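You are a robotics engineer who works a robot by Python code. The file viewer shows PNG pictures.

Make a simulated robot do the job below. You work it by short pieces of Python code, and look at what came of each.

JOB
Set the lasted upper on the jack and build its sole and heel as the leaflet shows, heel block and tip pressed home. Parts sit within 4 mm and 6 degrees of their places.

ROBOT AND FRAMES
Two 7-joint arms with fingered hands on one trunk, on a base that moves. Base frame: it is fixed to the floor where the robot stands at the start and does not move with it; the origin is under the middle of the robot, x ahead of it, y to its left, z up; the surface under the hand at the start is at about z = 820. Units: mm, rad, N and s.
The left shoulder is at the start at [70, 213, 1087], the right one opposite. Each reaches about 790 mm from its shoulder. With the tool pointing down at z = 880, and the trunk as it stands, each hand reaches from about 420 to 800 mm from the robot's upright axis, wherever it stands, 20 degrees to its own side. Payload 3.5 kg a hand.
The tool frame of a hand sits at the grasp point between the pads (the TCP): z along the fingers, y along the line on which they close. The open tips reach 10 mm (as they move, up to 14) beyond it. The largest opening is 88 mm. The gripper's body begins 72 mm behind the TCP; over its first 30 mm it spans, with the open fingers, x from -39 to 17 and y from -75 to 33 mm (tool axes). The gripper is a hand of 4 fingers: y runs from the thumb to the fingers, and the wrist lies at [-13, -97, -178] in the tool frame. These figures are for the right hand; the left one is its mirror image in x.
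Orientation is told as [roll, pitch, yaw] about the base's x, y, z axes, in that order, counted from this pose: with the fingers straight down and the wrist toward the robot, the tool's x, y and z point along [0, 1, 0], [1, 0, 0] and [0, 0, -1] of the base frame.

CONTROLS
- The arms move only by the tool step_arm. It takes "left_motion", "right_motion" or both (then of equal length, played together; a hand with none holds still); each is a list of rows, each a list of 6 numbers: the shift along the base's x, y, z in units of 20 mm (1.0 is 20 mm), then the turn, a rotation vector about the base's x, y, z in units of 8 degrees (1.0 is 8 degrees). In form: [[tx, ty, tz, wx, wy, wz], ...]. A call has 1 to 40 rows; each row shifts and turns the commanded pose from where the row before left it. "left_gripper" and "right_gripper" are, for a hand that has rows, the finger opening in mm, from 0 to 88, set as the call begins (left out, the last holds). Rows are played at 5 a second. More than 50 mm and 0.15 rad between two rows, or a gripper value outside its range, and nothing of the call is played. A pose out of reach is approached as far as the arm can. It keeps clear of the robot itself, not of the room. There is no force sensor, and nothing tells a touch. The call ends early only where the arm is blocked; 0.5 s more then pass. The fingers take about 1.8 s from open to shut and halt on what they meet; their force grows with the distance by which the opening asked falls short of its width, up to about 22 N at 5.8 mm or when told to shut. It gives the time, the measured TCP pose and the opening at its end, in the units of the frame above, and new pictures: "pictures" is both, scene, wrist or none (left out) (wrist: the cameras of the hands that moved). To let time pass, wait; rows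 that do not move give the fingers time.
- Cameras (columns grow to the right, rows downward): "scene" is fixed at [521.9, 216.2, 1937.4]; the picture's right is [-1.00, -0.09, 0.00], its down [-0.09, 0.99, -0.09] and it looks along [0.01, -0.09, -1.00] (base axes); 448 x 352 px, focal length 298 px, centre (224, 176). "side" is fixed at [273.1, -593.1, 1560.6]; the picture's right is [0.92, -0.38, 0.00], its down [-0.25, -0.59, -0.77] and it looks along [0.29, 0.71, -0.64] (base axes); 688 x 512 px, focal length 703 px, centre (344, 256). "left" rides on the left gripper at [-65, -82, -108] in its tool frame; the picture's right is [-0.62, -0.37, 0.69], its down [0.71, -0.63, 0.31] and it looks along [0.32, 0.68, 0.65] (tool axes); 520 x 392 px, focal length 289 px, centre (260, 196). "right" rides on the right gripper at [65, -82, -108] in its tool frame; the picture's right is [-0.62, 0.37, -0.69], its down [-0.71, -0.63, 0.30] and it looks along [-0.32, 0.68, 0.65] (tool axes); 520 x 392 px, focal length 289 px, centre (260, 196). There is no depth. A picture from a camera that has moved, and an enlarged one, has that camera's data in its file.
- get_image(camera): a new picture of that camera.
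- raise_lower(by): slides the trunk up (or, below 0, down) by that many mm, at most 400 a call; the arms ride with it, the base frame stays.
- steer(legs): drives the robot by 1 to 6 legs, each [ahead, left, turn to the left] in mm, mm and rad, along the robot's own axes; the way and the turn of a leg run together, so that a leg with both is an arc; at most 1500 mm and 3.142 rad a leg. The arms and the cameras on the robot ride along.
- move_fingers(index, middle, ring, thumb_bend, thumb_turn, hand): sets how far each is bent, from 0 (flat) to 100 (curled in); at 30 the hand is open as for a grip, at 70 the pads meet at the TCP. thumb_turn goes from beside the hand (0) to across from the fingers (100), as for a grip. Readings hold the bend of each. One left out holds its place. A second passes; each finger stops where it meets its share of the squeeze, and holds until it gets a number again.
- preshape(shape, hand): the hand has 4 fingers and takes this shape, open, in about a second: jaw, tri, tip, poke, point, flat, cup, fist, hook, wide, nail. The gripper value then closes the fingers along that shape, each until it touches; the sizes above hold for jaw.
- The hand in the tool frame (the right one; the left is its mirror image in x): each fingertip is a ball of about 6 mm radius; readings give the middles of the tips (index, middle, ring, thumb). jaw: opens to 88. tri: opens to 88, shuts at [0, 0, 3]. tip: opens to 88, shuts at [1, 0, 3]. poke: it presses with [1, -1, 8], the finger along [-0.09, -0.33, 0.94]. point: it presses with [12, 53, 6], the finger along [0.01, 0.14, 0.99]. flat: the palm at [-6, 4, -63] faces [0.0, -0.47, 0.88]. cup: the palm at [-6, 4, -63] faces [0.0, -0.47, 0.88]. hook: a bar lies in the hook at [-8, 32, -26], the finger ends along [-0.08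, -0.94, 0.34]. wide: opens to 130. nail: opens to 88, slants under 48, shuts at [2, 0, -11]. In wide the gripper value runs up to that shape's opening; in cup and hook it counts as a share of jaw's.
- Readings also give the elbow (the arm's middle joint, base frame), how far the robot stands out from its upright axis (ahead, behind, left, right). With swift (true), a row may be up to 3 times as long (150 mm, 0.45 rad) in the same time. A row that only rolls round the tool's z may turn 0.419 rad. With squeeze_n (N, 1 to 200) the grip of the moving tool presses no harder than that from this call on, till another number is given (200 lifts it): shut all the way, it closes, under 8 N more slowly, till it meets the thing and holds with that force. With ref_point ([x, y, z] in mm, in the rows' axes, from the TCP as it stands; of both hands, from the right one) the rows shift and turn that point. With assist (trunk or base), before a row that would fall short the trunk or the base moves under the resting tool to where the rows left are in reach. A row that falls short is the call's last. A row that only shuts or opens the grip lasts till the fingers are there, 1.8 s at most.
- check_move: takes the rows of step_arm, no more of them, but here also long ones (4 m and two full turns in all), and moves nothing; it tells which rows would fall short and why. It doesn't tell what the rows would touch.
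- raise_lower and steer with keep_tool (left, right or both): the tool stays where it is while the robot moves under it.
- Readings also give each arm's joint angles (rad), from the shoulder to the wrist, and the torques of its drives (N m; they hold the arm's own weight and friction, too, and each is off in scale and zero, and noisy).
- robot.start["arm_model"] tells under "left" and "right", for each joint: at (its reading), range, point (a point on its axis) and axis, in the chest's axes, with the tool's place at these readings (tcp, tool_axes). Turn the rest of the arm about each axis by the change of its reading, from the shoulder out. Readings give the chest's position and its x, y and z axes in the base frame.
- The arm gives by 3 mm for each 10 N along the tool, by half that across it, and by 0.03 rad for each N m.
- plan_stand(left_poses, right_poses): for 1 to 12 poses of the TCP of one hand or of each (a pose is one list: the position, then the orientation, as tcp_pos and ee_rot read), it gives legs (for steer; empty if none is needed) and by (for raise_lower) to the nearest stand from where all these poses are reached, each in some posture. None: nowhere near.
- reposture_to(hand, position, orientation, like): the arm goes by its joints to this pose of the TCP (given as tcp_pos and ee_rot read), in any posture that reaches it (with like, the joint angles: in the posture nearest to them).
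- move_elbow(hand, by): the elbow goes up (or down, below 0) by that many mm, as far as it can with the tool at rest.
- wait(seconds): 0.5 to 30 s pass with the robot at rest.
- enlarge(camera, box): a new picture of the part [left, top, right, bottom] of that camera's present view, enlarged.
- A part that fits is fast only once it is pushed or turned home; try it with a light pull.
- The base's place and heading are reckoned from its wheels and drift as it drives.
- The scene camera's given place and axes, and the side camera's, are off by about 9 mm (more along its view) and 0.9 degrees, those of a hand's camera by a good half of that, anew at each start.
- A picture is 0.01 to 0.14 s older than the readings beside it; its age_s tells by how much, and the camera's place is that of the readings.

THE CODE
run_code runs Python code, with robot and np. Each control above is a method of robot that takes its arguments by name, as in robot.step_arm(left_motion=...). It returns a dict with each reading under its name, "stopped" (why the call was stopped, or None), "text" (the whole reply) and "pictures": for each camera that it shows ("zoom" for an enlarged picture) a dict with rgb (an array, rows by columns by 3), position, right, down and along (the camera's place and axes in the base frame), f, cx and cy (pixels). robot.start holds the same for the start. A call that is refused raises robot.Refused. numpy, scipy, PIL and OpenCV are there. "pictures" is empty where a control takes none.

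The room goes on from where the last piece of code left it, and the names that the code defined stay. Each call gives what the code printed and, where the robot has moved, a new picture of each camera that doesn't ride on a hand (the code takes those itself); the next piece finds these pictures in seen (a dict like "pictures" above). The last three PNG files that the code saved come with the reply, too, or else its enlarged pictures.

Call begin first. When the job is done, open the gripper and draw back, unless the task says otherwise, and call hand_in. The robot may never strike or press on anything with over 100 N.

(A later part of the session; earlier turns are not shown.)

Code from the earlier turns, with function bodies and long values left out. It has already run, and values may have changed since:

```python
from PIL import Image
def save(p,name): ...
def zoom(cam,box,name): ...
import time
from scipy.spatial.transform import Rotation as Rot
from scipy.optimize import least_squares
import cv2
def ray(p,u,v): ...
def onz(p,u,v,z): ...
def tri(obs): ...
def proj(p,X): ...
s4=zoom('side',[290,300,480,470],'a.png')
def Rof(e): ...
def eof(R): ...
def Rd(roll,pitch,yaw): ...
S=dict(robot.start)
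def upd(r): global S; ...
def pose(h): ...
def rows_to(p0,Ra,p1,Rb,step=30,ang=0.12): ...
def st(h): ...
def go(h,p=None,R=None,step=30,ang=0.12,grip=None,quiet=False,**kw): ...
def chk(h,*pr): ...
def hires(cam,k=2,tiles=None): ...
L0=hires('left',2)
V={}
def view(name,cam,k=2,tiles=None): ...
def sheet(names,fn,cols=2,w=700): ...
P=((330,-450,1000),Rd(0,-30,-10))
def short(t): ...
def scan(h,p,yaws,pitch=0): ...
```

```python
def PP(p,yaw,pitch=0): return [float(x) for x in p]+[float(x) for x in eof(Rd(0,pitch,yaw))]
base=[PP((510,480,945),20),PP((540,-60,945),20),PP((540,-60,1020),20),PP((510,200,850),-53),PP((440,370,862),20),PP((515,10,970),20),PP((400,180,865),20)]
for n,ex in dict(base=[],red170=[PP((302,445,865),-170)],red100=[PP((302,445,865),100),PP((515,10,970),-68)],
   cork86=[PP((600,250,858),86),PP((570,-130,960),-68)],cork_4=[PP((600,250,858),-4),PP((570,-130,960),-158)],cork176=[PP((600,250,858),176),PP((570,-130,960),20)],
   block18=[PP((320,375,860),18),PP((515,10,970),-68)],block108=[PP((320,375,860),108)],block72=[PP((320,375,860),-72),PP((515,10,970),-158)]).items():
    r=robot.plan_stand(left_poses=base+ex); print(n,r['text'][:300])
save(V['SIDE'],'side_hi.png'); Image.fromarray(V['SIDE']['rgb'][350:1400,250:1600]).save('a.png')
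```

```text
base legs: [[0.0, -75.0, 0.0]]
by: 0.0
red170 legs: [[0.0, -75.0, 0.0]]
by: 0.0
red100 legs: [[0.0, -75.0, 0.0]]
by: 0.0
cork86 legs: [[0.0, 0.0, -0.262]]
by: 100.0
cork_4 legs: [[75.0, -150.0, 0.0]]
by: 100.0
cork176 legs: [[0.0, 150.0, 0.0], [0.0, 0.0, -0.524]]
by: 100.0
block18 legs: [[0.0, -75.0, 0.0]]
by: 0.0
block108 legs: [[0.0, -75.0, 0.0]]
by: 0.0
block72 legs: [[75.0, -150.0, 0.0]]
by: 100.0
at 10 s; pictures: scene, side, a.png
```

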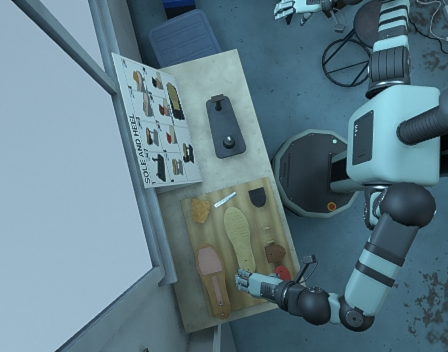

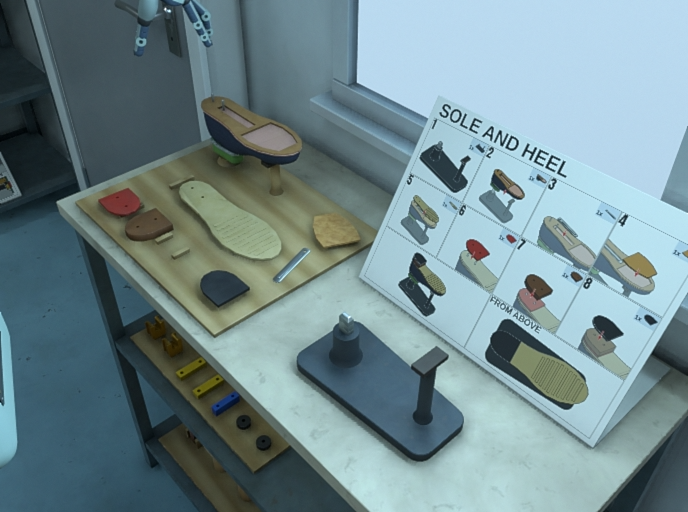

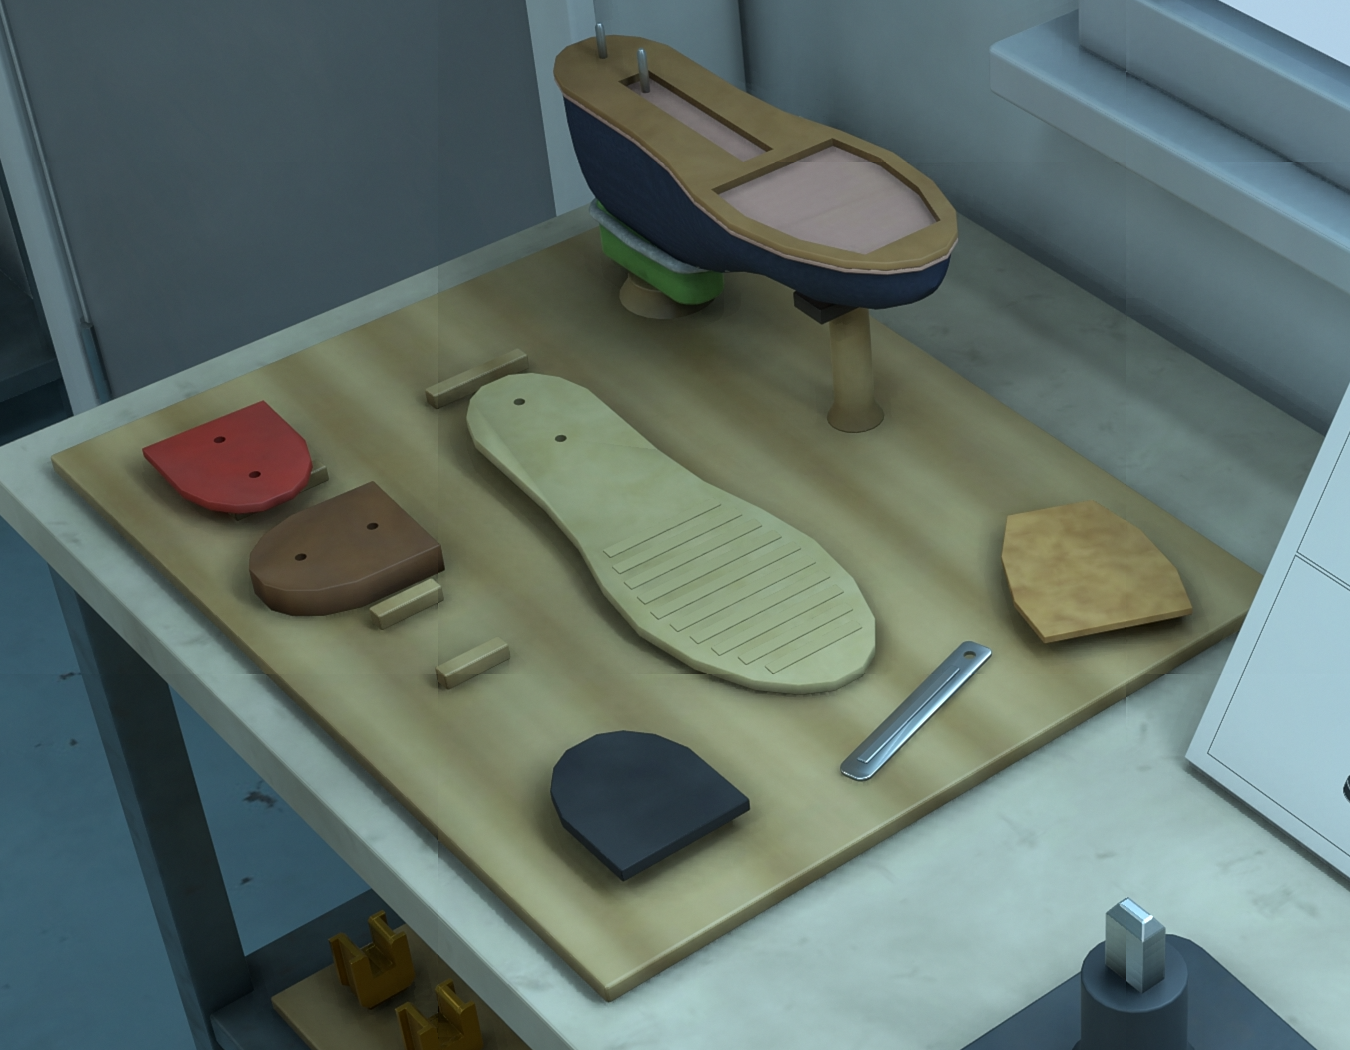

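```python
AM=robot.start['arm_model']
def fk(h,q):
    m=AM[h]; R=np.eye(3); t=np.zeros(3); pts=[]; axs=[]
    for i in range(7):
        a=np.array(m['axis'][i]); a=a/np.linalg.norm(a); c=np.array(m['point'][i])
        pts.append(R@c+t); axs.append(R@a)
        Ri=Rot.from_rotvec(a*(q[i]-m['at'][i])).as_matrix()
        t=R@(c-Ri@c)+t; R=R@Ri
    return R@np.array(m['tcp'])+t, R@np.array(m['tool_axes']).T, np.array(pts), np.array(axs)
def ik(h,p,Rt,q0,it=60):
    rg=np.array(AM[h]['range']); q=np.array(q0,float)
    for _ in range(it):
        x,R,pts,axs=fk(h,q)
        e=np.r_[(p-x)/200,Rot.from_matrix(Rt@R.T).as_rotvec()]
        if np.linalg.norm(e)<1e-3: return q
        J=np.vstack([np.cross(axs,x-pts).T/200,axs.T])
        dq=J.T@np.linalg.solve(J@J.T+1e-3*np.eye(6),e)
        n=np.abs(dq).max()
        if n>0.4: dq*=0.4/n
        q=np.clip(q+dq,rg[:,0],rg[:,1])
    return None
rng=np.random.default_rng(0)
def sols(h,p,Rt,stand=(0,0,0),zc=1087,n=14):
    Rb=Rot.from_euler('z',stand[2]).as_matrix()
    pc=Rb.T@(np.array(p,float)-[stand[0],stand[1],zc]); Rc=Rb.T@Rt
    rg=np.array(AM[h]['range']); out=[]; sg=1 if h=='left' else -1
    for _ in range(n):
        q=ik(h,pc,Rc,rg[:,0]+(rg[:,1]-rg[:,0])*rng.uniform(.15,.85,7),it=30)
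        if q is None: continue
        x,R,pts,axs=fk(h,q); el=pts[3]
        mg=np.minimum(q-rg[:,0],rg[:,1]-q).min()
        if el[1]*sg<190 and el[0]<260: mg=min(mg,-0.01)
        out.append((mg,q,el))
    out.sort(key=lambda o:-o[0]); return out
poses=dict(up_pick=((510,480,945),20),up_place=((540,-60,945),20),shank=((510,200,850),-53),sole=((440,370,862),20),heel20=((515,10,970),20),heel68=((515,10,970),-68),tip=((400,180,865),20),
 red170=((302,445,865),-170),red100=((302,445,865),100),cork86=((600,250,858),86),cork68=((570,-130,960),-68),block18=((320,375,860),18),block108=((320,375,860),108))
t=time.time()
for stand,zc in [((0,0,0),1237),((30,-100,0),1237),((50,-150,0),1237),((50,-150,0),1150)]:
    s=''
    for n,(p,y) in poses.items():
        o=sols('left',p,Rd(0,0,y),stand,zc,n=10); s+=f" {n}:{o[0][0]:.2f}" if o else f" {n}:--"
    print(stand,zc,s,time.time()-t)
print(onz(V['SIDE'],57*4,203*4,840),onz(V['SIDE'],330*4,487*4,840))
Image.new('RGB',(8,8)).save('a.png')
```

```text
(0, 0, 0) 1237  up_pick:0.79 up_place:0.22 shank:0.94 sole:0.54 heel20:0.20 heel68:0.81 tip:0.32 red170:0.43 red100:0.41 cork86:0.23 cork68:0.29 block18:0.22 block108:0.24 1.1982378959655762
(30, -100, 0) 1237  up_pick:0.85 up_place:0.28 shank:0.93 sole:0.65 heel20:0.39 heel68:0.71 tip:0.21 red170:0.25 red100:0.44 cork86:0.46 cork68:0.65 block18:0.42 block108:0.48 2.556364059448242
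(50, -150, 0) 1237  up_pick:0.88 up_place:0.18 shank:0.97 sole:0.76 heel20:0.19 heel68:0.64 tip:0.20 red170:-- red100:0.66 cork86:0.54 cork68:0.47 block18:0.54 block108:0.55 3.671276092529297
(50, -150, 0) 1150  up_pick:0.59 up_place:0.32 shank:0.74 sole:0.61 heel20:0.30 heel68:0.57 tip:-- red170:0.49 red100:0.49 cork86:-- cork68:0.83 block18:0.41 block108:0.38 4.661035537719727
[192.29 528.79 840.  ] [ 429.65 -172.65  840.  ]
at 10 s; pictures: a.png
```

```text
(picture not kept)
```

```python
for v in V.values(): v['stand']=0
r=upd(robot.raise_lower(by=150)); print(r['stopped'],S['chest position'])
r=upd(robot.steer(legs=[[25,-100,0]])); print(r['text'])
Image.new('RGB',(8,8)).save('a.png')
```

```text
None [1.7, -0.9, 1240.6]
clock: 14.0
left_tcp_pos: [442.1, 302.4, 1281.1]
left_ee_rot: [0.004, 0.002, 0.002]
left_finger_gap: 87.5
left_shape: jaw
left_bend: [30.0, 30.0, 30.0, 30.0, 97.0]
left_fingertips: [[-5.1, 49.2, 2.1], [8.5, 50.1, 3.0], [22.7, 49.9, 0.5], [-0.1, -49.8, 0.7]]
left_joint angles: [2.812, -0.129, -1.196, 1.831, -1.134, -0.497, -0.129]
left_joint torques: [7.98, -3.14, -2.14, -4.92, -0.15, 0.38, -0.05]
left_elbow: [200.4, 103.4, 1518.3]
right_tcp_pos: [386.0, -485.0, 1165.5]
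right_ee_rot: [-0.05, -0.382, 0.074]
right_finger_gap: 87.4
right_shape: jaw
right_bend: [30.0, 30.0, 30.0, 30.0, 97.0]
right_fingertips: [[4.2, 49.1, 2.2], [-9.2, 49.7, 3.0], [-23.4, 50.1, 0.5], [0.7, -50.2, 1.7]]
right_joint angles: [2.494, 1.963, 1.564, 2.515, 1.464, 0.042, -1.093]
right_joint torques: [2.91, -7.1, 3.9, -1.85, -1.06, 0.23, 0.09]
right_elbow: [42.9, -595.5, 1173.1]
trunk travel left (down, up): [-804.0, 36.0]
robot x, y, heading: [27.2, -98.2, 0.001]
stands out: [480.0, 265.0, 452.0, 562.0]
chest position: [26.9, -100.4, 1240.4]
chest axes: [[1.0, 0.0002, -0.0016], [-0.0002, 1.0, 0.0017], [0.0016, -0.0017, 1.0]]
at 14 s; pictures: scene, side, a.png
```

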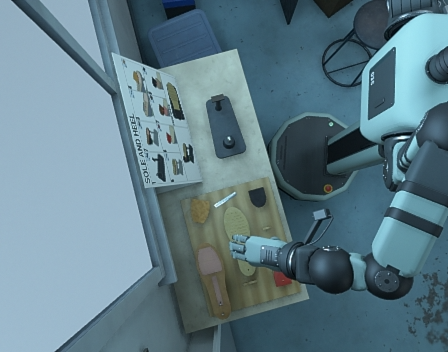

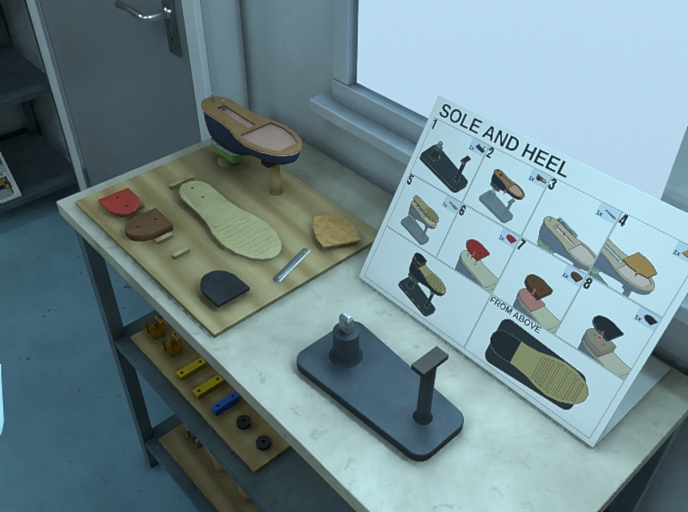

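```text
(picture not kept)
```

```python
class Short(Exception): pass
def go(h,p=None,R=None,step=30,ang=0.12,grip=None,quiet=False,check=True,**kw):
    p0,Ra=pose(h)
    if p is None: p=p0
    if R is None: R=Ra
    rows=rows_to(p0,Ra,p,R,step,ang)
    for i in range(0,len(rows),40):
        a={h+'_motion':rows[i:i+40]}
        if check:
            t=robot.check_move(**a)['text']
            if 'every row' not in t.split('\n')[0]: raise Short(short(t))
        if grip is not None: a[h+'_gripper']=grip
        r=upd(robot.step_arm(**a,**kw))
        if r['stopped']: print('STOPPED',r['stopped']); break
    if not quiet: st(h)
    return r
def blank(): Image.new('RGB',(8,8)).save('z.png')
done=[]
for n,p,e in [('L1',(450,380,1080),(0,20,10)),('L2',(420,330,1060),(0,25,-40)),('L3',(470,330,1080),(0,20,-80)),('L4',(470,200,1080),(0,15,-50)),('L5',(480,60,1090),(0,10,-30)),('L6',(470,160,1060),(0,10,15))]:
    try:
        go('left',p,Rd(*e)); view(n,'left')['stand']=1; done.append(n)
    except Short as ex: print(n,ex)
sheet(done,'a.png')
```

```text
left [ 447.   381.9 1079. ] [-0.46 19.82  9.85] gap 87.5 q [ 2.33  0.15 -1.08  1.68 -0.92 -0.39 -0.11] stopped None
left [ 420.1  329.5 1059.6] [  0.11  25.32 -40.11] gap 87.5 q [ 2.25  0.03 -1.1   1.78 -1.13 -0.44 -0.87] stopped None
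left [ 471.   329.3 1079.9] [  0.23  19.82 -79.87] gap 87.5 q [ 2.3   0.24 -0.89  1.42 -1.2  -0.76 -1.28] stopped None
left [ 468.8  200.1 1079. ] [ -0.29  15.18 -49.96] gap 87.5 q [ 2.45 -0.09 -0.76  1.89 -1.01 -0.41 -0.85] stopped None
left [ 480.2   59.5 1091.9] [  0.23  10.08 -29.97] gap 87.5 q [ 2.72 -0.22 -0.23  2.11 -0.56 -0.18 -0.36] stopped None
left [ 469.2  160.6 1060.1] [ 0.11  9.8  14.9 ] gap 87.5 q [ 2.66 -0.22 -0.35  2.24 -0.29 -0.01  0.2 ] stopped None
at 26 s; pictures: scene, side, a.png
```

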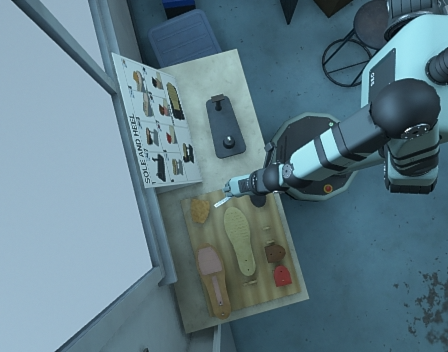

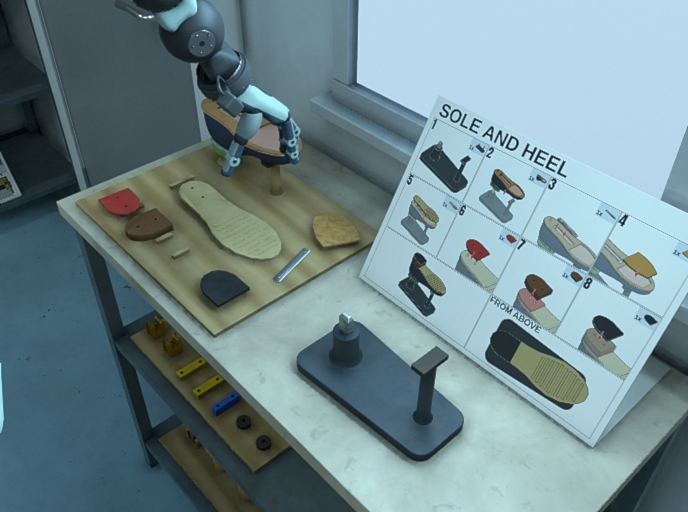

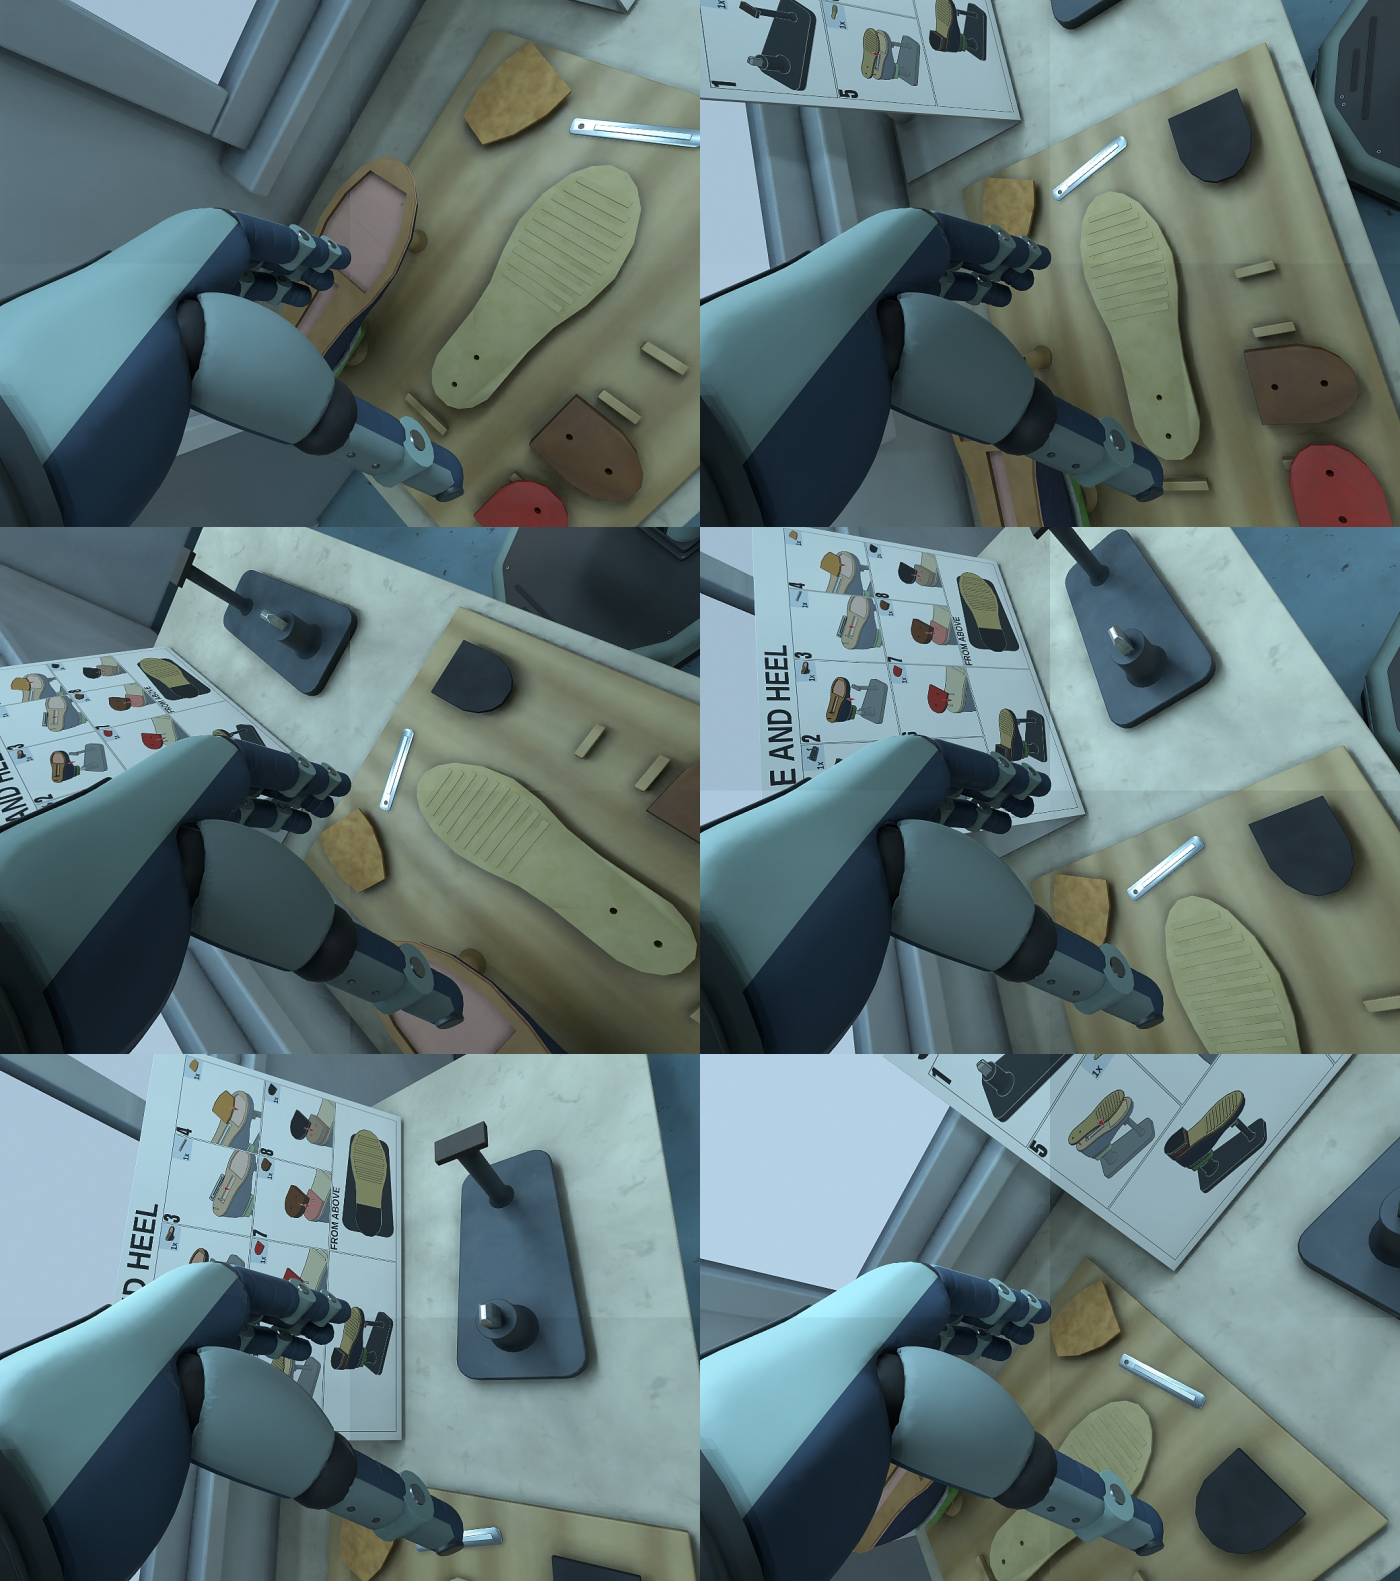

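```python
k=1040/700
A=tri([(V['SIDE'],360*4,277*4),(V['L5'],402*k,385*k),(V['L6'],475*k,216*k),(V['R2'],335*k,154*k)])
B=tri([(V['SIDE'],592*4,446*4),(V['L5'],401*k,67*k)])
C=tri([(V['SIDE'],438*4,96*4),(V['R2'],621*k,46*k),(V['R3'],623*k,156*k)])
print(A,B,C)
A,B,C=A[0],B[0],C[0]
ln=np.cross(B-A,C-A); ln/=np.linalg.norm(ln); print(ln)
def basis(n):
    n=np.array(n,float)
    if abs(n[2])>0.98:
        e1=np.array([1.,0,0]); e1-=n*(n@e1); e1/=np.linalg.norm(e1)
    else:
        e1=np.cross([0,0,1.],n); e1/=np.linalg.norm(e1)
    return e1,np.cross(n,e1)
def gray(p):
    if 'g' not in p: p['g']=cv2.cvtColor(np.ascontiguousarray(p['rgb']),cv2.COLOR_RGB2GRAY).astype(np.float32)
    return p['g']
def patch(p,X,e1,e2,half,res,img=None):
    n=int(round(half/res)); g=(np.arange(-n,n+1))*res
    P=X+g[None,:,None]*e1+g[:,None,None]*e2
    uv=proj(p,P)-0.5
    im=gray(p) if img is None else img
    return cv2.remap(im,uv[...,0].astype(np.float32),uv[...,1].astype(np.float32),cv2.INTER_LINEAR,borderValue=0)
def onplane(p,u,v,X,n):
    o,d=ray(p,u,v); return o+d*((X-o)@n)/(d@n)
# features
g=gray(V['SIDE']); mask=np.zeros(g.shape,np.uint8)
cv2.fillPoly(mask,[(np.array([[368,274],[440,102],[684,205],[684,275],[590,438]])*4).astype(np.int32)],255)
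cs=cv2.goodFeaturesToTrack(cv2.GaussianBlur(g,(0,0),2.5),70,0.03,55,mask=mask,blockSize=15)[:,0]
F={}
for i,(u,v) in enumerate(cs): F[f'lf{i}']=dict(X=onplane(V['SIDE'],u+.5,v+.5,A,ln),n=ln,ref=('SIDE',u+.5,v+.5),half=14)
for n,(u,v,z) in dict(sh1=(519,401,870),sh2=(560,438,868),bh1=(372,526,866),bh2=(301,557,866),rh1=(220,439,865),rh2=(255,474,865),kh=(970,653,850),
     tc1=(749,799,862),ck1=(1192,607,858),ck2=(1044,638,858),ck3=(1007,516,858),ck4=(1094,501,858),bc1=(374,482,866),tr1=(604,552,860),tr2=(766,669,855),tr3=(860,629,855),tr4=(720,505,860),bdc=(609,986,848),rc1=(264,402,865),rc2=(143,450,865)).items():
    u+=250;v+=350
    F[n]=dict(X=onz(V['SIDE'],u,v,z),n=np.array([0,0,1.]),ref=('SIDE',u,v),half=7)
print(len(F))
for n,v in V.items():
    v['p0']={a:np.array(v[a],float) for a in('position','right','down','along')}
    if 'tcp' in v:
        Rc=np.stack([v['right'],v['down'],v['along']],1)
        print(n,v['R'].T@(v['position']-v['tcp']),Rot.from_matrix(v['R'].T@Rc).as_rotvec()*57.3)
blank()
```

```text
(array([596.09, 142.04, 841.2 ]), array([8.23, 4.49, 2.95, 2.68])) (array([ 745.71, -236.94,  824.35]), array([5.7, 5.7])) (array([ 752.18,  206.65, 1083.  ]), array([5.15, 3.24, 2.8 ]))
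[-0.75 -0.32  0.57]
90
L0 [ -65.32  -82.85 -107.57] [ -44.78  -43.78 -128.48]
R0 [  65.4   -82.11 -106.64] [-44.98  43.92 128.46]
R1 [  64.24  -83.05 -107.68] [-45.06  43.58 128.52]
R2 [  64.81  -83.7  -107.21] [-44.89  43.77 128.51]
R3 [  65.99  -82.41 -109.21] [-44.9   43.5  128.64]
R4 [  64.07  -82.33 -107.99] [-45.04  43.76 128.24]
L1 [ -65.12  -80.54 -107.68] [ -45.12  -43.8  -128.49]
L2 [ -65.7   -81.92 -108.95] [ -45.11  -43.58 -128.31]
L3 [ -66.12  -82.07 -107.49] [ -44.91  -43.72 -128.42]
L4 [ -64.    -81.36 -108.88] [ -45.03  -43.56 -128.41]
L5 [ -66.01  -81.85 -107.69] [ -45.01  -43.74 -128.36]
L6 [ -65.23  -80.86 -105.81] [ -45.03  -43.62 -128.4 ]
at 26 s; pictures: z.png
```

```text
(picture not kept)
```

```python
from scipy.sparse import lil_matrix
def handmask(cam,u,v,W):
    # true if pixel is on the own hand (jaw open), coordinates scaled to 700 wide
    u=u*700/W; v=v*700/W
    if cam=='right': u=700-u
    poly=np.array([[0,290],[195,195],[250,205],[355,235],[350,285],[310,315],[345,380],[435,415],[472,470],[460,505],[400,490],[290,450],[200,430],[130,527],[0,527]],np.float32)
    return cv2.pointPolygonTest(poly,(float(u),float(v)),True)>-12
def match(f,vn,search):
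    rv=V[f['ref'][0]]; p=V[vn]; n=f['n']; e1,e2=basis(n); X=onplane(rv,f['ref'][1],f['ref'][2],f['X'],n)
    d=X-p['position']
    if d@p['along']<50: return None
    u,v=proj(p,X); H,W=p['rgb'].shape[:2]
    if not(15<u<W-15 and 15<v<H-15): return None
    if p['cam'] in('left','right') and handmask(p['cam'],u,v,W): return None
    if abs(d@n)/np.linalg.norm(d)<0.3: return None
    res=0.3
    T=cv2.GaussianBlur(patch(rv,X,e1,e2,f['half'],res),(0,0),1.5); I=cv2.GaussianBlur(patch(p,X,e1,e2,f['half']+search,res),(0,0),1.5)
    if I.std()<1: return None
    m=cv2.matchTemplate(I,T,cv2.TM_CCOEFF_NORMED); j,i=np.unravel_index(m.argmax(),m.shape)
    if m[j,i]<0.8 or min(i,j)==0 or i==m.shape[1]-1 or j==m.shape[0]-1: return None
    di=0.5*(m[j,i-1]-m[j,i+1])/(m[j,i-1]-2*m[j,i]+m[j,i+1]); dj=0.5*(m[j-1,i]-m[j+1,i])/(m[j-1,i]-2*m[j,i]+m[j+1,i])
    c=(m.shape[0]-1)/2
    return proj(p,X+e1*(i+di-c)*res+e2*(j+dj-c)*res)
CAL=dict(left=np.zeros(6),right=np.zeros(6),side=np.zeros(6),scene=np.zeros(6),stand0=np.zeros(3))
def campose(v,cal,dv=np.zeros(6)):
    p0=v['p0']; Rc=np.stack([p0['right'],p0['down'],p0['along']],1); U,_,Vt=np.linalg.svd(Rc); Rc=U@Vt
    c=cal[v['cam']]; pos=p0['position']+Rc@c[:3]; Rc=Rc@Rot.from_rotvec(c[3:]/57.3).as_matrix()
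    if v['cam'] in('left','right'):
        pos=pos+dv[:3]; Rc=Rot.from_rotvec(dv[3:]/57.3).as_matrix()@Rc
        if v.get('stand',1)==0:
            s=cal['stand0']; Rz=Rot.from_euler('z',s[2]/57.3).as_matrix(); pos=Rz@pos+[s[0],s[1],0]; Rc=Rz@Rc
    return pos,Rc
def apply(v):
    if 'p0' not in v: v['p0']={a:np.array(v[a],float) for a in('position','right','down','along')}
    pos,Rc=campose(v,CAL,v.get('dv',np.zeros(6)))
    v['position']=pos; v['right'],v['down'],v['along']=Rc.T; return v
def BA(OB,sp=0.7,sr=0.12):
    vn=sorted({o[1] for o in OB}); hv=[n for n in vn if V[n]['cam'] in('left','right')]
    fn=sorted({o[0] for o in OB}); fi={n:i for i,n in enumerate(fn)}
    x0=np.r_[CAL['left'],CAL['right'],CAL['side'],CAL['scene'],CAL['stand0'],np.concatenate([V[n].get('dv',np.zeros(6)) for n in hv]),np.concatenate([F[n]['X'] for n in fn])]
    nc=27+6*len(hv)
    sig=np.r_[[4]*3,[.4]*3,[4]*3,[.4]*3,[9]*3,[.8]*3,[9]*3,[.8]*3,5,5,.5,np.tile([sp]*3+[sr]*3,len(hv))]
    by={n:([fi[o[0]] for o in OB if o[1]==n],np.array([o[2] for o in OB if o[1]==n])) for n in vn}
    def un(x): return dict(left=x[:6],right=x[6:12],side=x[12:18],scene=x[18:24],stand0=x[24:27])
    def res(x):
        cal=un(x); P=x[nc:].reshape(-1,3); out=[x[:nc]/sig]
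        for n in vn:
            v=V[n]; dv=x[27+6*hv.index(n):33+6*hv.index(n)] if n in hv else None
            pos,Rc=campose(v,cal,dv); c=(P[by[n][0]]-pos)@Rc
            out.append((c[:,:2]/c[:,2:]*v['f']+[v['cx'],v['cy']]-by[n][1]).ravel()/0.5)
        return np.concatenate(out)
    def loss(z):
        r=np.stack([2*(np.sqrt(1+z)-1),1/np.sqrt(1+z),-0.5*(1+z)**-1.5]); r[0,:nc]=z[:nc]; r[1,:nc]=1; r[2,:nc]=0; return r
    s=least_squares(res,x0,loss=loss,max_nfev=25,x_scale='jac')
    CAL.update(un(s.x))
    for i,n in enumerate(hv): V[n]['dv']=s.x[27+6*i:33+6*i]
    for n in fn: F[n]['X']=s.x[nc:].reshape(-1,3)[fi[n]]
    for v in V.values(): apply(v)
    return s
def collect(search):
    OB=[]
    for n,f in F.items():
        o=[(n,vn,match(f,vn,search)) for vn in V if vn!=f['ref'][0]]; o=[a for a in o if a[2] is not None]
        if len(o)>=2: OB+=o+[(n,f['ref'][0],np.array(f['ref'][1:]))]
    return OB
def report(OB):
    for vn in V:
        e=np.array([np.linalg.norm(proj(V[vn],F[o[0]]['X'])-o[2]) for o in OB if o[1]==vn])
        if len(e): print(vn,len(e),'med %.2f max %.1f'%(np.median(e),e.max()),V[vn].get('dv',''))
    for a,b in CAL.items(): print(a,b)
t=time.time(); OB=collect(18); print(len(OB),time.time()-t); s=BA(OB); report(OB); print(time.time()-t); blank()
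```

```text
455 1.8839941024780273
L0 6 med 1.23 max 26.0 [ 0.42 -0.86  1.08 -0.17 -0.16  0.  ]
R0 47 med 0.45 max 1.5 [-1.95  0.61  0.95  0.11  0.37 -0.07]
R1 32 med 0.38 max 72.3 [-0.39  1.06  0.04 -0.02  0.03  0.3 ]
R2 30 med 0.33 max 11.8 [ 0.5  -0.21  1.08  0.01 -0.2   0.15]
R3 20 med 0.73 max 4.4 [ 1.56  0.4   1.04  0.2  -0.18 -0.02]
R4 40 med 0.28 max 11.9 [ 1.17  0.83 -0.66  0.14  0.11 -0.01]
SIDE 79 med 0.58 max 7.4 
SCENE 52 med 0.42 max 6.7 
L1 7 med 0.52 max 1.5 [ 0.41 -0.01  1.82 -0.01 -0.12  0.2 ]
L2 20 med 0.85 max 32.2 [-0.52  0.16  0.67  0.06  0.06  0.06]
L3 29 med 0.78 max 31.1 [-0.97  1.03  0.75  0.3   0.1   0.07]
L4 45 med 0.29 max 40.1 [ 0.32 -0.07  1.37  0.6   0.11 -0.14]
L5 33 med 0.47 max 46.1 [ 2.34  1.08 -1.27  0.46 -0.2  -0.04]
L6 15 med 0.84 max 33.2 [ 1.89  1.49  0.51  0.21 -0.48  0.2 ]
left [-5.78 -0.63 -4.29 -0.21 -0.37 -0.29]
right [ 1.49 -1.18 -1.78  0.06 -0.   -0.17]
side [ 0.65  0.63  3.64 -0.05  0.   -0.27]
scene [-5.58  8.54  8.19 -0.1   0.14  0.07]
stand0 [3.29 1.35 0.12]
8.893704891204834
at 26 s; pictures: z.png
```

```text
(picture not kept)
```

```python
def fitleaf():
    global ln
    P=np.array([F[n]['X'] for n in F if n.startswith('lf') and any(o[0]==n for o in OB)]); c=np.median(P,0)
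    for _ in range(3):
        n_=np.linalg.svd(P-c)[2][2]; d=(P-c)@n_; keep=np.abs(d)<max(0.5,2.5*np.median(np.abs(d))); P=P[keep]; c=P.mean(0)
    ln=n_*np.sign(n_[2])
    for n in F:
        if n.startswith('lf'): F[n]['n']=ln; F[n]['X']=onplane(V['SIDE'],*F[n]['ref'][1:],c,ln)
    print('leaf',c,ln,np.std((P-c)@n_))
for it in range(3):
    fitleaf(); OB=collect(5 if it==0 else 2.5); s=BA(OB,1.0,0.2)
    OB=[o for o in OB if np.linalg.norm(proj(V[o[1]],F[o[0]]['X'])-o[2])<2]
    OB=[o for o in OB if sum(a[0]==o[0] for a in OB)>=2]
    s=BA(OB,1.0,0.2)
report(OB)
for n,v in V.items():
    if 'tcp' in v:
        Rc=np.stack([v['right'],v['down'],v['along']],1)
        print(n,v['R'].T@(v['position']-v['tcp']),Rot.from_matrix(v['R'].T@Rc).as_rotvec()*57.3)
for n in F:
    if not n.startswith('lf'): print(n,F[n]['X'],sum(o[0]==n for o in OB))
blank()
```

```text
leaf [756.95   3.4  979.03] [-0.81 -0.31  0.5 ] 0.28062188749616157
leaf [760.4   -7.76 981.5 ] [-0.81 -0.3   0.5 ] 0.03344357642143345
leaf [760.48  -7.63 981.37] [-0.81 -0.3   0.5 ] 0.03581378233193167
L0 4 med 0.56 max 1.2 [-0.01 -0.08  0.35 -0.09 -0.01  0.06]
R0 50 med 0.10 max 0.4 [-0.76  0.02  0.71 -0.1   0.17 -0.06]
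R1 35 med 0.09 max 1.6 [ 0.91  0.28 -0.65  0.04 -0.01  0.13]
R2 30 med 0.11 max 1.0 [ 0.17 -0.46  0.08  0.   -0.02  0.03]
R3 20 med 0.24 max 1.8 [ 0.25 -0.07 -0.24  0.07  0.01 -0.04]
R4 38 med 0.08 max 1.4 [-0.52  0.34 -0.11 -0.03  0.03 -0.09]
SIDE 80 med 0.07 max 1.3 
SCENE 75 med 0.07 max 1.4 
L1 7 med 0.13 max 0.3 [ 0.03 -0.03  0.27 -0.01  0.07  0.06]
L2 18 med 0.09 max 0.4 [-0.19 -0.09 -0.82 -0.06  0.01 -0.06]
L3 39 med 0.08 max 1.3 [ 0.28  0.61  0.39  0.05 -0.03 -0.06]
L4 52 med 0.07 max 1.3 [-0.37 -0.88 -0.4   0.07  0.04 -0.05]
L5 40 med 0.07 max 0.5 [ 0.7   0.18 -0.18  0.03 -0.09  0.02]
L6 17 med 0.28 max 0.7 [-0.45  0.05  0.71  0.08 -0.13  0.06]
left [-2.38 -3.31 -2.5  -0.1  -0.32 -0.08]
right [ 0.88  0.5  -1.39 -0.47  0.01 -0.38]
side [ 0.64  0.38 -0.11 -0.56  0.08 -0.36]
scene [ 2.01 11.63  6.92  0.3  -0.14  0.56]
stand0 [0.91 0.88 0.03]
L0 [ -66.03  -80.87 -112.21] [ -45.15  -43.9  -128.65]
R0 [  66.07  -82.91 -108.71] [-45.35  42.97 128.38]
R1 [  64.65  -81.79 -109.16] [-45.31  42.93 128.27]
R2 [  63.91  -83.51 -108.96] [-45.22  43.09 128.35]
R3 [  64.45  -82.07 -110.56] [-45.23  42.88 128.56]
R4 [  64.38  -81.98 -109.25] [-45.38  42.99 128.2 ]
L1 [ -66.86  -79.36 -112.23] [ -45.5   -43.8  -128.62]
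L2 [ -67.61  -80.39 -112.45] [ -45.46  -43.74 -128.3 ]
L3 [ -67.44  -81.46 -111.95] [ -45.33  -43.74 -128.4 ]
L4 [ -66.56  -79.57 -112.89] [ -45.39  -43.55 -128.43]
L5 [ -67.21  -80.06 -111.89] [ -45.54  -43.86 -128.39]
L6 [ -66.76  -80.14 -110.72] [ -45.58  -43.85 -128.46]
sh1 [416.93 448.89 846.85] 6
sh2 [427.47 417.62 844.92] 7
bh1 [340.32 389.14 842.05] 4
bh2 [309.22 378.93 842.11] 4
rh1 [292.37 467.87 865.  ] 0
rh2 [300.98 445.48 841.22] 4
kh [548.91 232.83 829.16] 3
tc1 [438.7  173.75 837.92] 9
ck1 [639.26 217.58 837.26] 6
ck2 [577.2  222.85 836.04] 5
ck3 [590.22 300.41 839.21] 8
ck4 [628.74 297.53 838.27] 4
bc1 [347.34 423.89 834.69] 0
tr1 [425.39 333.94 860.  ] 0
tr2 [468.15 246.8  835.29] 5
tr3 [508.17 252.85 838.83] 8
tr4 [478.28 344.   858.7 ] 0
bdc [368.49 113.69 823.75] 3
rc1 [314.37 488.95 865.  ] 0
rc2 [260.82 472.15 865.  ] 0
at 26 s; pictures: z.png
```

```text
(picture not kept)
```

```python
from PIL import ImageDraw
def ortho(p,c,az,w,h,res=0.3,grid=10,n=(0,0,1),marks=(),gain=True):
    # picture right = direction az (deg), picture up = az+90
    p=V[p] if isinstance(p,str) else p
    n=np.array(n,float); n/=np.linalg.norm(n)
    e1=np.array([np.cos(np.radians(az)),np.sin(np.radians(az)),0]); e1-=n*(e1@n); e1/=np.linalg.norm(e1); e2=np.cross(n,e1)
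    W,H=int(w/res),int(h/res); gx=(np.arange(W)+.5-W/2)*res; gy=-(np.arange(H)+.5-H/2)*res
    c=np.array(c,float); P=c+gx[None,:,None]*e1+gy[:,None,None]*e2
    uv=proj(p,P)-.5
    im=cv2.remap(np.ascontiguousarray(p['rgb']),uv[...,0].astype(np.float32),uv[...,1].astype(np.float32),cv2.INTER_CUBIC)
    if gain: im=np.clip(im*(235/max(60,np.percentile(im,99))),0,255).astype(np.uint8)
    I=Image.fromarray(im); d=ImageDraw.Draw(I,'RGBA')
    if grid:
        for a in range(-int(w/2//grid)*grid,int(w/2)+1,grid):
            x=W/2+a/res; d.line([(x,0),(x,H)],fill=(255,255,0,110 if a==0 else 35)); d.text((x+1,0),str(a),fill=(255,255,0,255))
        for a in range(-int(h/2//grid)*grid,int(h/2)+1,grid):
            y=H/2-a/res; d.line([(0,y),(W,y)],fill=(255,255,0,110 if a==0 else 35)); d.text((0,y),str(a),fill=(255,255,0,255))
    for m in marks:
        x,y=W/2+(np.array(m)-c)@e1/res,H/2-(np.array(m)-c)@e2/res; d.line([(x-5,y),(x+5,y)],fill=(255,0,255,255)); d.line([(x,y-5),(x,y+5)],fill=(255,0,255,255))
    return np.array(I)
def stack(ims,fn,cols=1):
    H=max(i.shape[0] for i in ims); W=max(i.shape[1] for i in ims)
    ims=[np.pad(i,((0,H-i.shape[0]+3),(0,W-i.shape[1]+3),(0,0))) for i in ims]
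    while len(ims)%cols: ims.append(np.zeros_like(ims[0]))
    Image.fromarray(np.vstack([np.hstack(ims[i:i+cols]) for i in range(0,len(ims),cols)])).save(fn)
def az2(a): return np.array([np.cos(np.radians(a)),np.sin(np.radians(a)),0])
def crop(p,X,half=20,size=300,marks=()):
    p=V[p] if isinstance(p,str) else p
    X=np.array(X,float); u,v=proj(p,X); s=half*p['f']/((X-p['position'])@p['along'])*2/size
    M=np.array([[s,0,u-.5-s*(size/2-.5)],[0,s,v-.5-s*(size/2-.5)]])
    im=cv2.warpAffine(np.ascontiguousarray(p['rgb']),M,(size,size),flags=cv2.INTER_CUBIC|cv2.WARP_INVERSE_MAP)
    im=np.clip(im*(235/max(60,np.percentile(im,99))),0,255).astype(np.uint8)
    q={a:p[a] for a in('position','right','down','along')}; q.update(f=p['f']/s,cx=size/2-(u-p['cx'])/s,cy=size/2-(v-p['cy'])/s,rgb=im.copy())
    for m in marks:
        x,y=proj(q,m)-.5; cv2.drawMarker(im,(int(round(x)),int(round(y))),(255,0,255),cv2.MARKER_CROSS,9,1)
    return im,q
def locate(ref,u,v,z,views,half=7,search=8,n=(0,0,1)):
    f=dict(X=onz(V[ref],u,v,z),n=np.array(n,float),ref=(ref,u,v),half=half)
    for s in (search,2):
        o=[(V[vn],*m) for vn in views for m in [match(f,vn,s)] if m is not None]
        if not o: return None
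        f['X'],e=tri(o+[(V[ref],u,v)])
    return f['X'],e
for n,(u,v) in dict(p1=(713,191),p2=(834,139),p3=(940,222),p4=(865,254),g1=(619,82),g2=(773,149)).items():
    print(n,locate('SIDE',u+250,v+350,936,['SCENE','L0','L1','L3','R3','L2']))
stack([ortho(v,(520,470,936),-70,290,120,res=0.25) for v in ('SIDE','SCENE','L0')],'a.png')
```

```text
p1 None
p2 None
p3 (array([591.86, 378.71, 938.08]), array([0.06, 0.06]))
p4 (array([555.88, 372.37, 934.87]), array([0.73, 0.4 , 0.7 ]))
g1 (array([497.08, 545.47, 938.11]), array([0.17, 0.17]))
g2 (array([544.45, 462.54, 938.14]), array([0.09, 0.09]))
at 26 s; pictures: a.png
```

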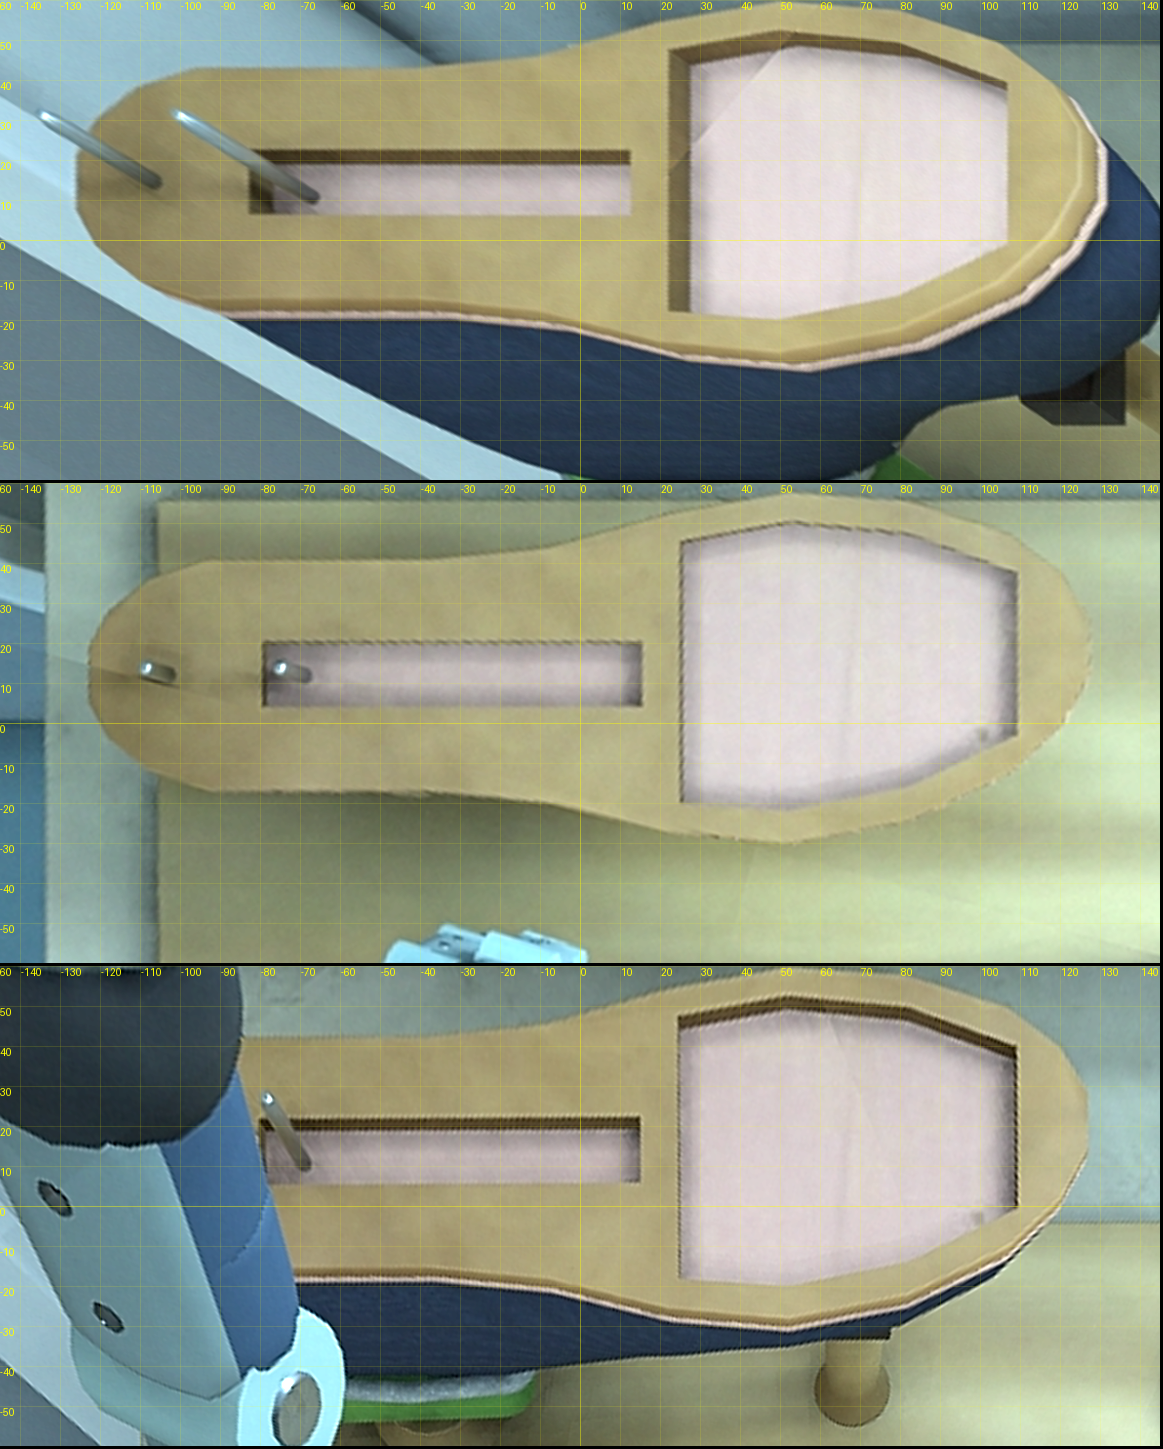

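```python
U0=np.array([520,470,938.1])+az2(-70)*-103.3+az2(20)*12.3
print(U0)
ims=[ortho(v,U0+az2(-70)*30,-70,130,80,res=0.22) for v in ('SIDE','SCENE')]
# stand bases on the board
ims+=[ortho(v,np.r_[(U0+az2(-70)*100)[:2],827],-70,260,160,res=0.44,grid=20) for v in ('SIDE','L0')]
stack(ims,'a.png',2)
J=np.array([530,0,905.])
vs=['SIDE','SCENE','L5','L4','L3','R0','R1','R2','R3','R4']
cr={v:crop(v,J,30,280) for v in vs}
stack([cr[v][0] for v in vs],'b.png',5)
```

```text
[496.23 571.28 938.1 ]
at 26 s; pictures: a.png, b.png
```

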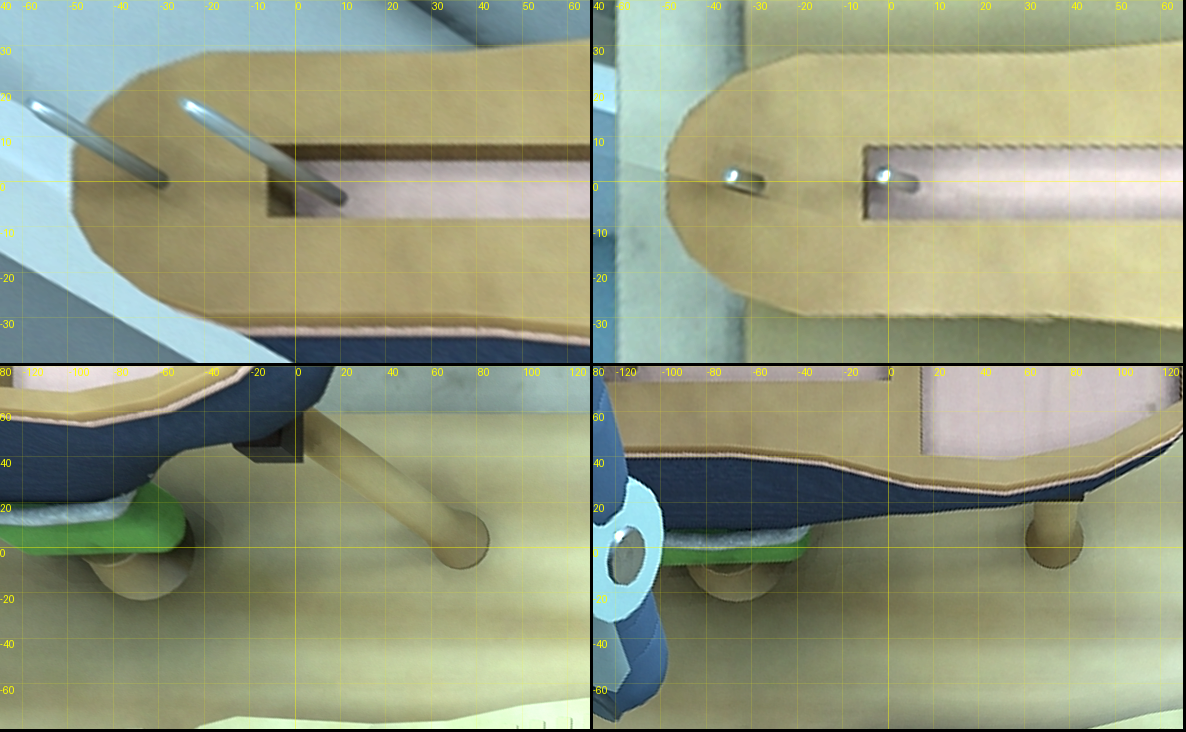

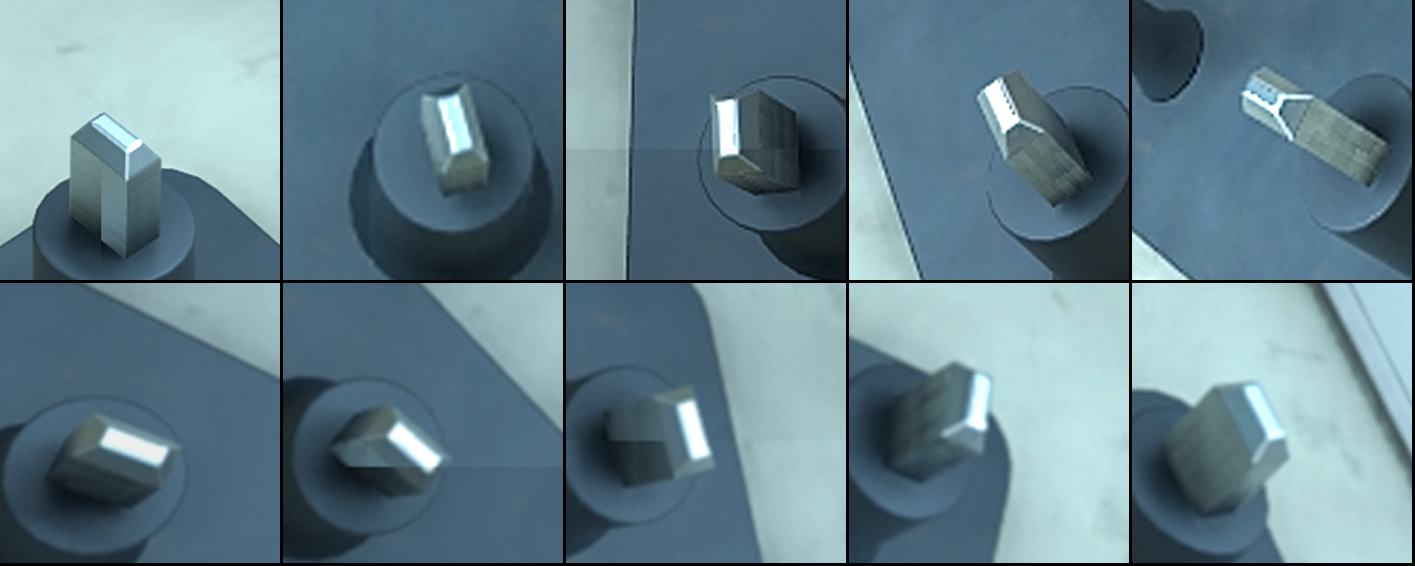

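```python
pts={'SIDE':(118,133),'SCENE':(455-283,122),'L5':(728-566,126),'L4':(1000-849,102),'R0':(135,448-283),'R1':(412-283,446-283),'R2':(691-566,431-283),'R3':(981-849,400-283),'R4':(1261-1132,411-283)}
JT,e=tri([(cr[v][1],*pts[v]) for v in pts]); print(JT,e)
pts={'SIDE':(114,223),'SCENE':(453-283,155),'L5':(778-566,153),'R0':(96,476-283),'R1':(372-283,455-283)}
JB,e=tri([(cr[v][1],*pts[v]) for v in pts]); print(JB,e)
for nm,(u,v) in dict(r1=(459,224),r2=(536,168),r3=(499,139),r4=(422,194)).items():
    o,d=ray(s4,u,v); uu,vv=proj(V['SIDE']['p0']|{a:V['SIDE'][a] for a in('f','cx','cy')},o+d*500)
    print(nm,locate('SIDE',uu,vv,925,['SCENE','L5','R0','R3','R4'],half=6,search=12))
ims=[ortho(v,np.r_[(JT+az2(-70)*70)[:2],835],-70,260,140,res=0.4,grid=10) for v in ('SIDE','SCENE','L5','R3')]
stack(ims,'a.png',2)
```

```text
[523.27  -2.89 912.08] [0.4  0.18 0.31 0.53 0.08 0.6  0.71 0.57 0.5 ]
[523.02  -2.47 883.91] [0.4  0.69 0.76 0.45 0.42]
r1 None
r2 None
r3 (array([ 590.62, -116.94,  942.11]), array([0.04, 0.04]))
r4 None
at 26 s; pictures: a.png
```

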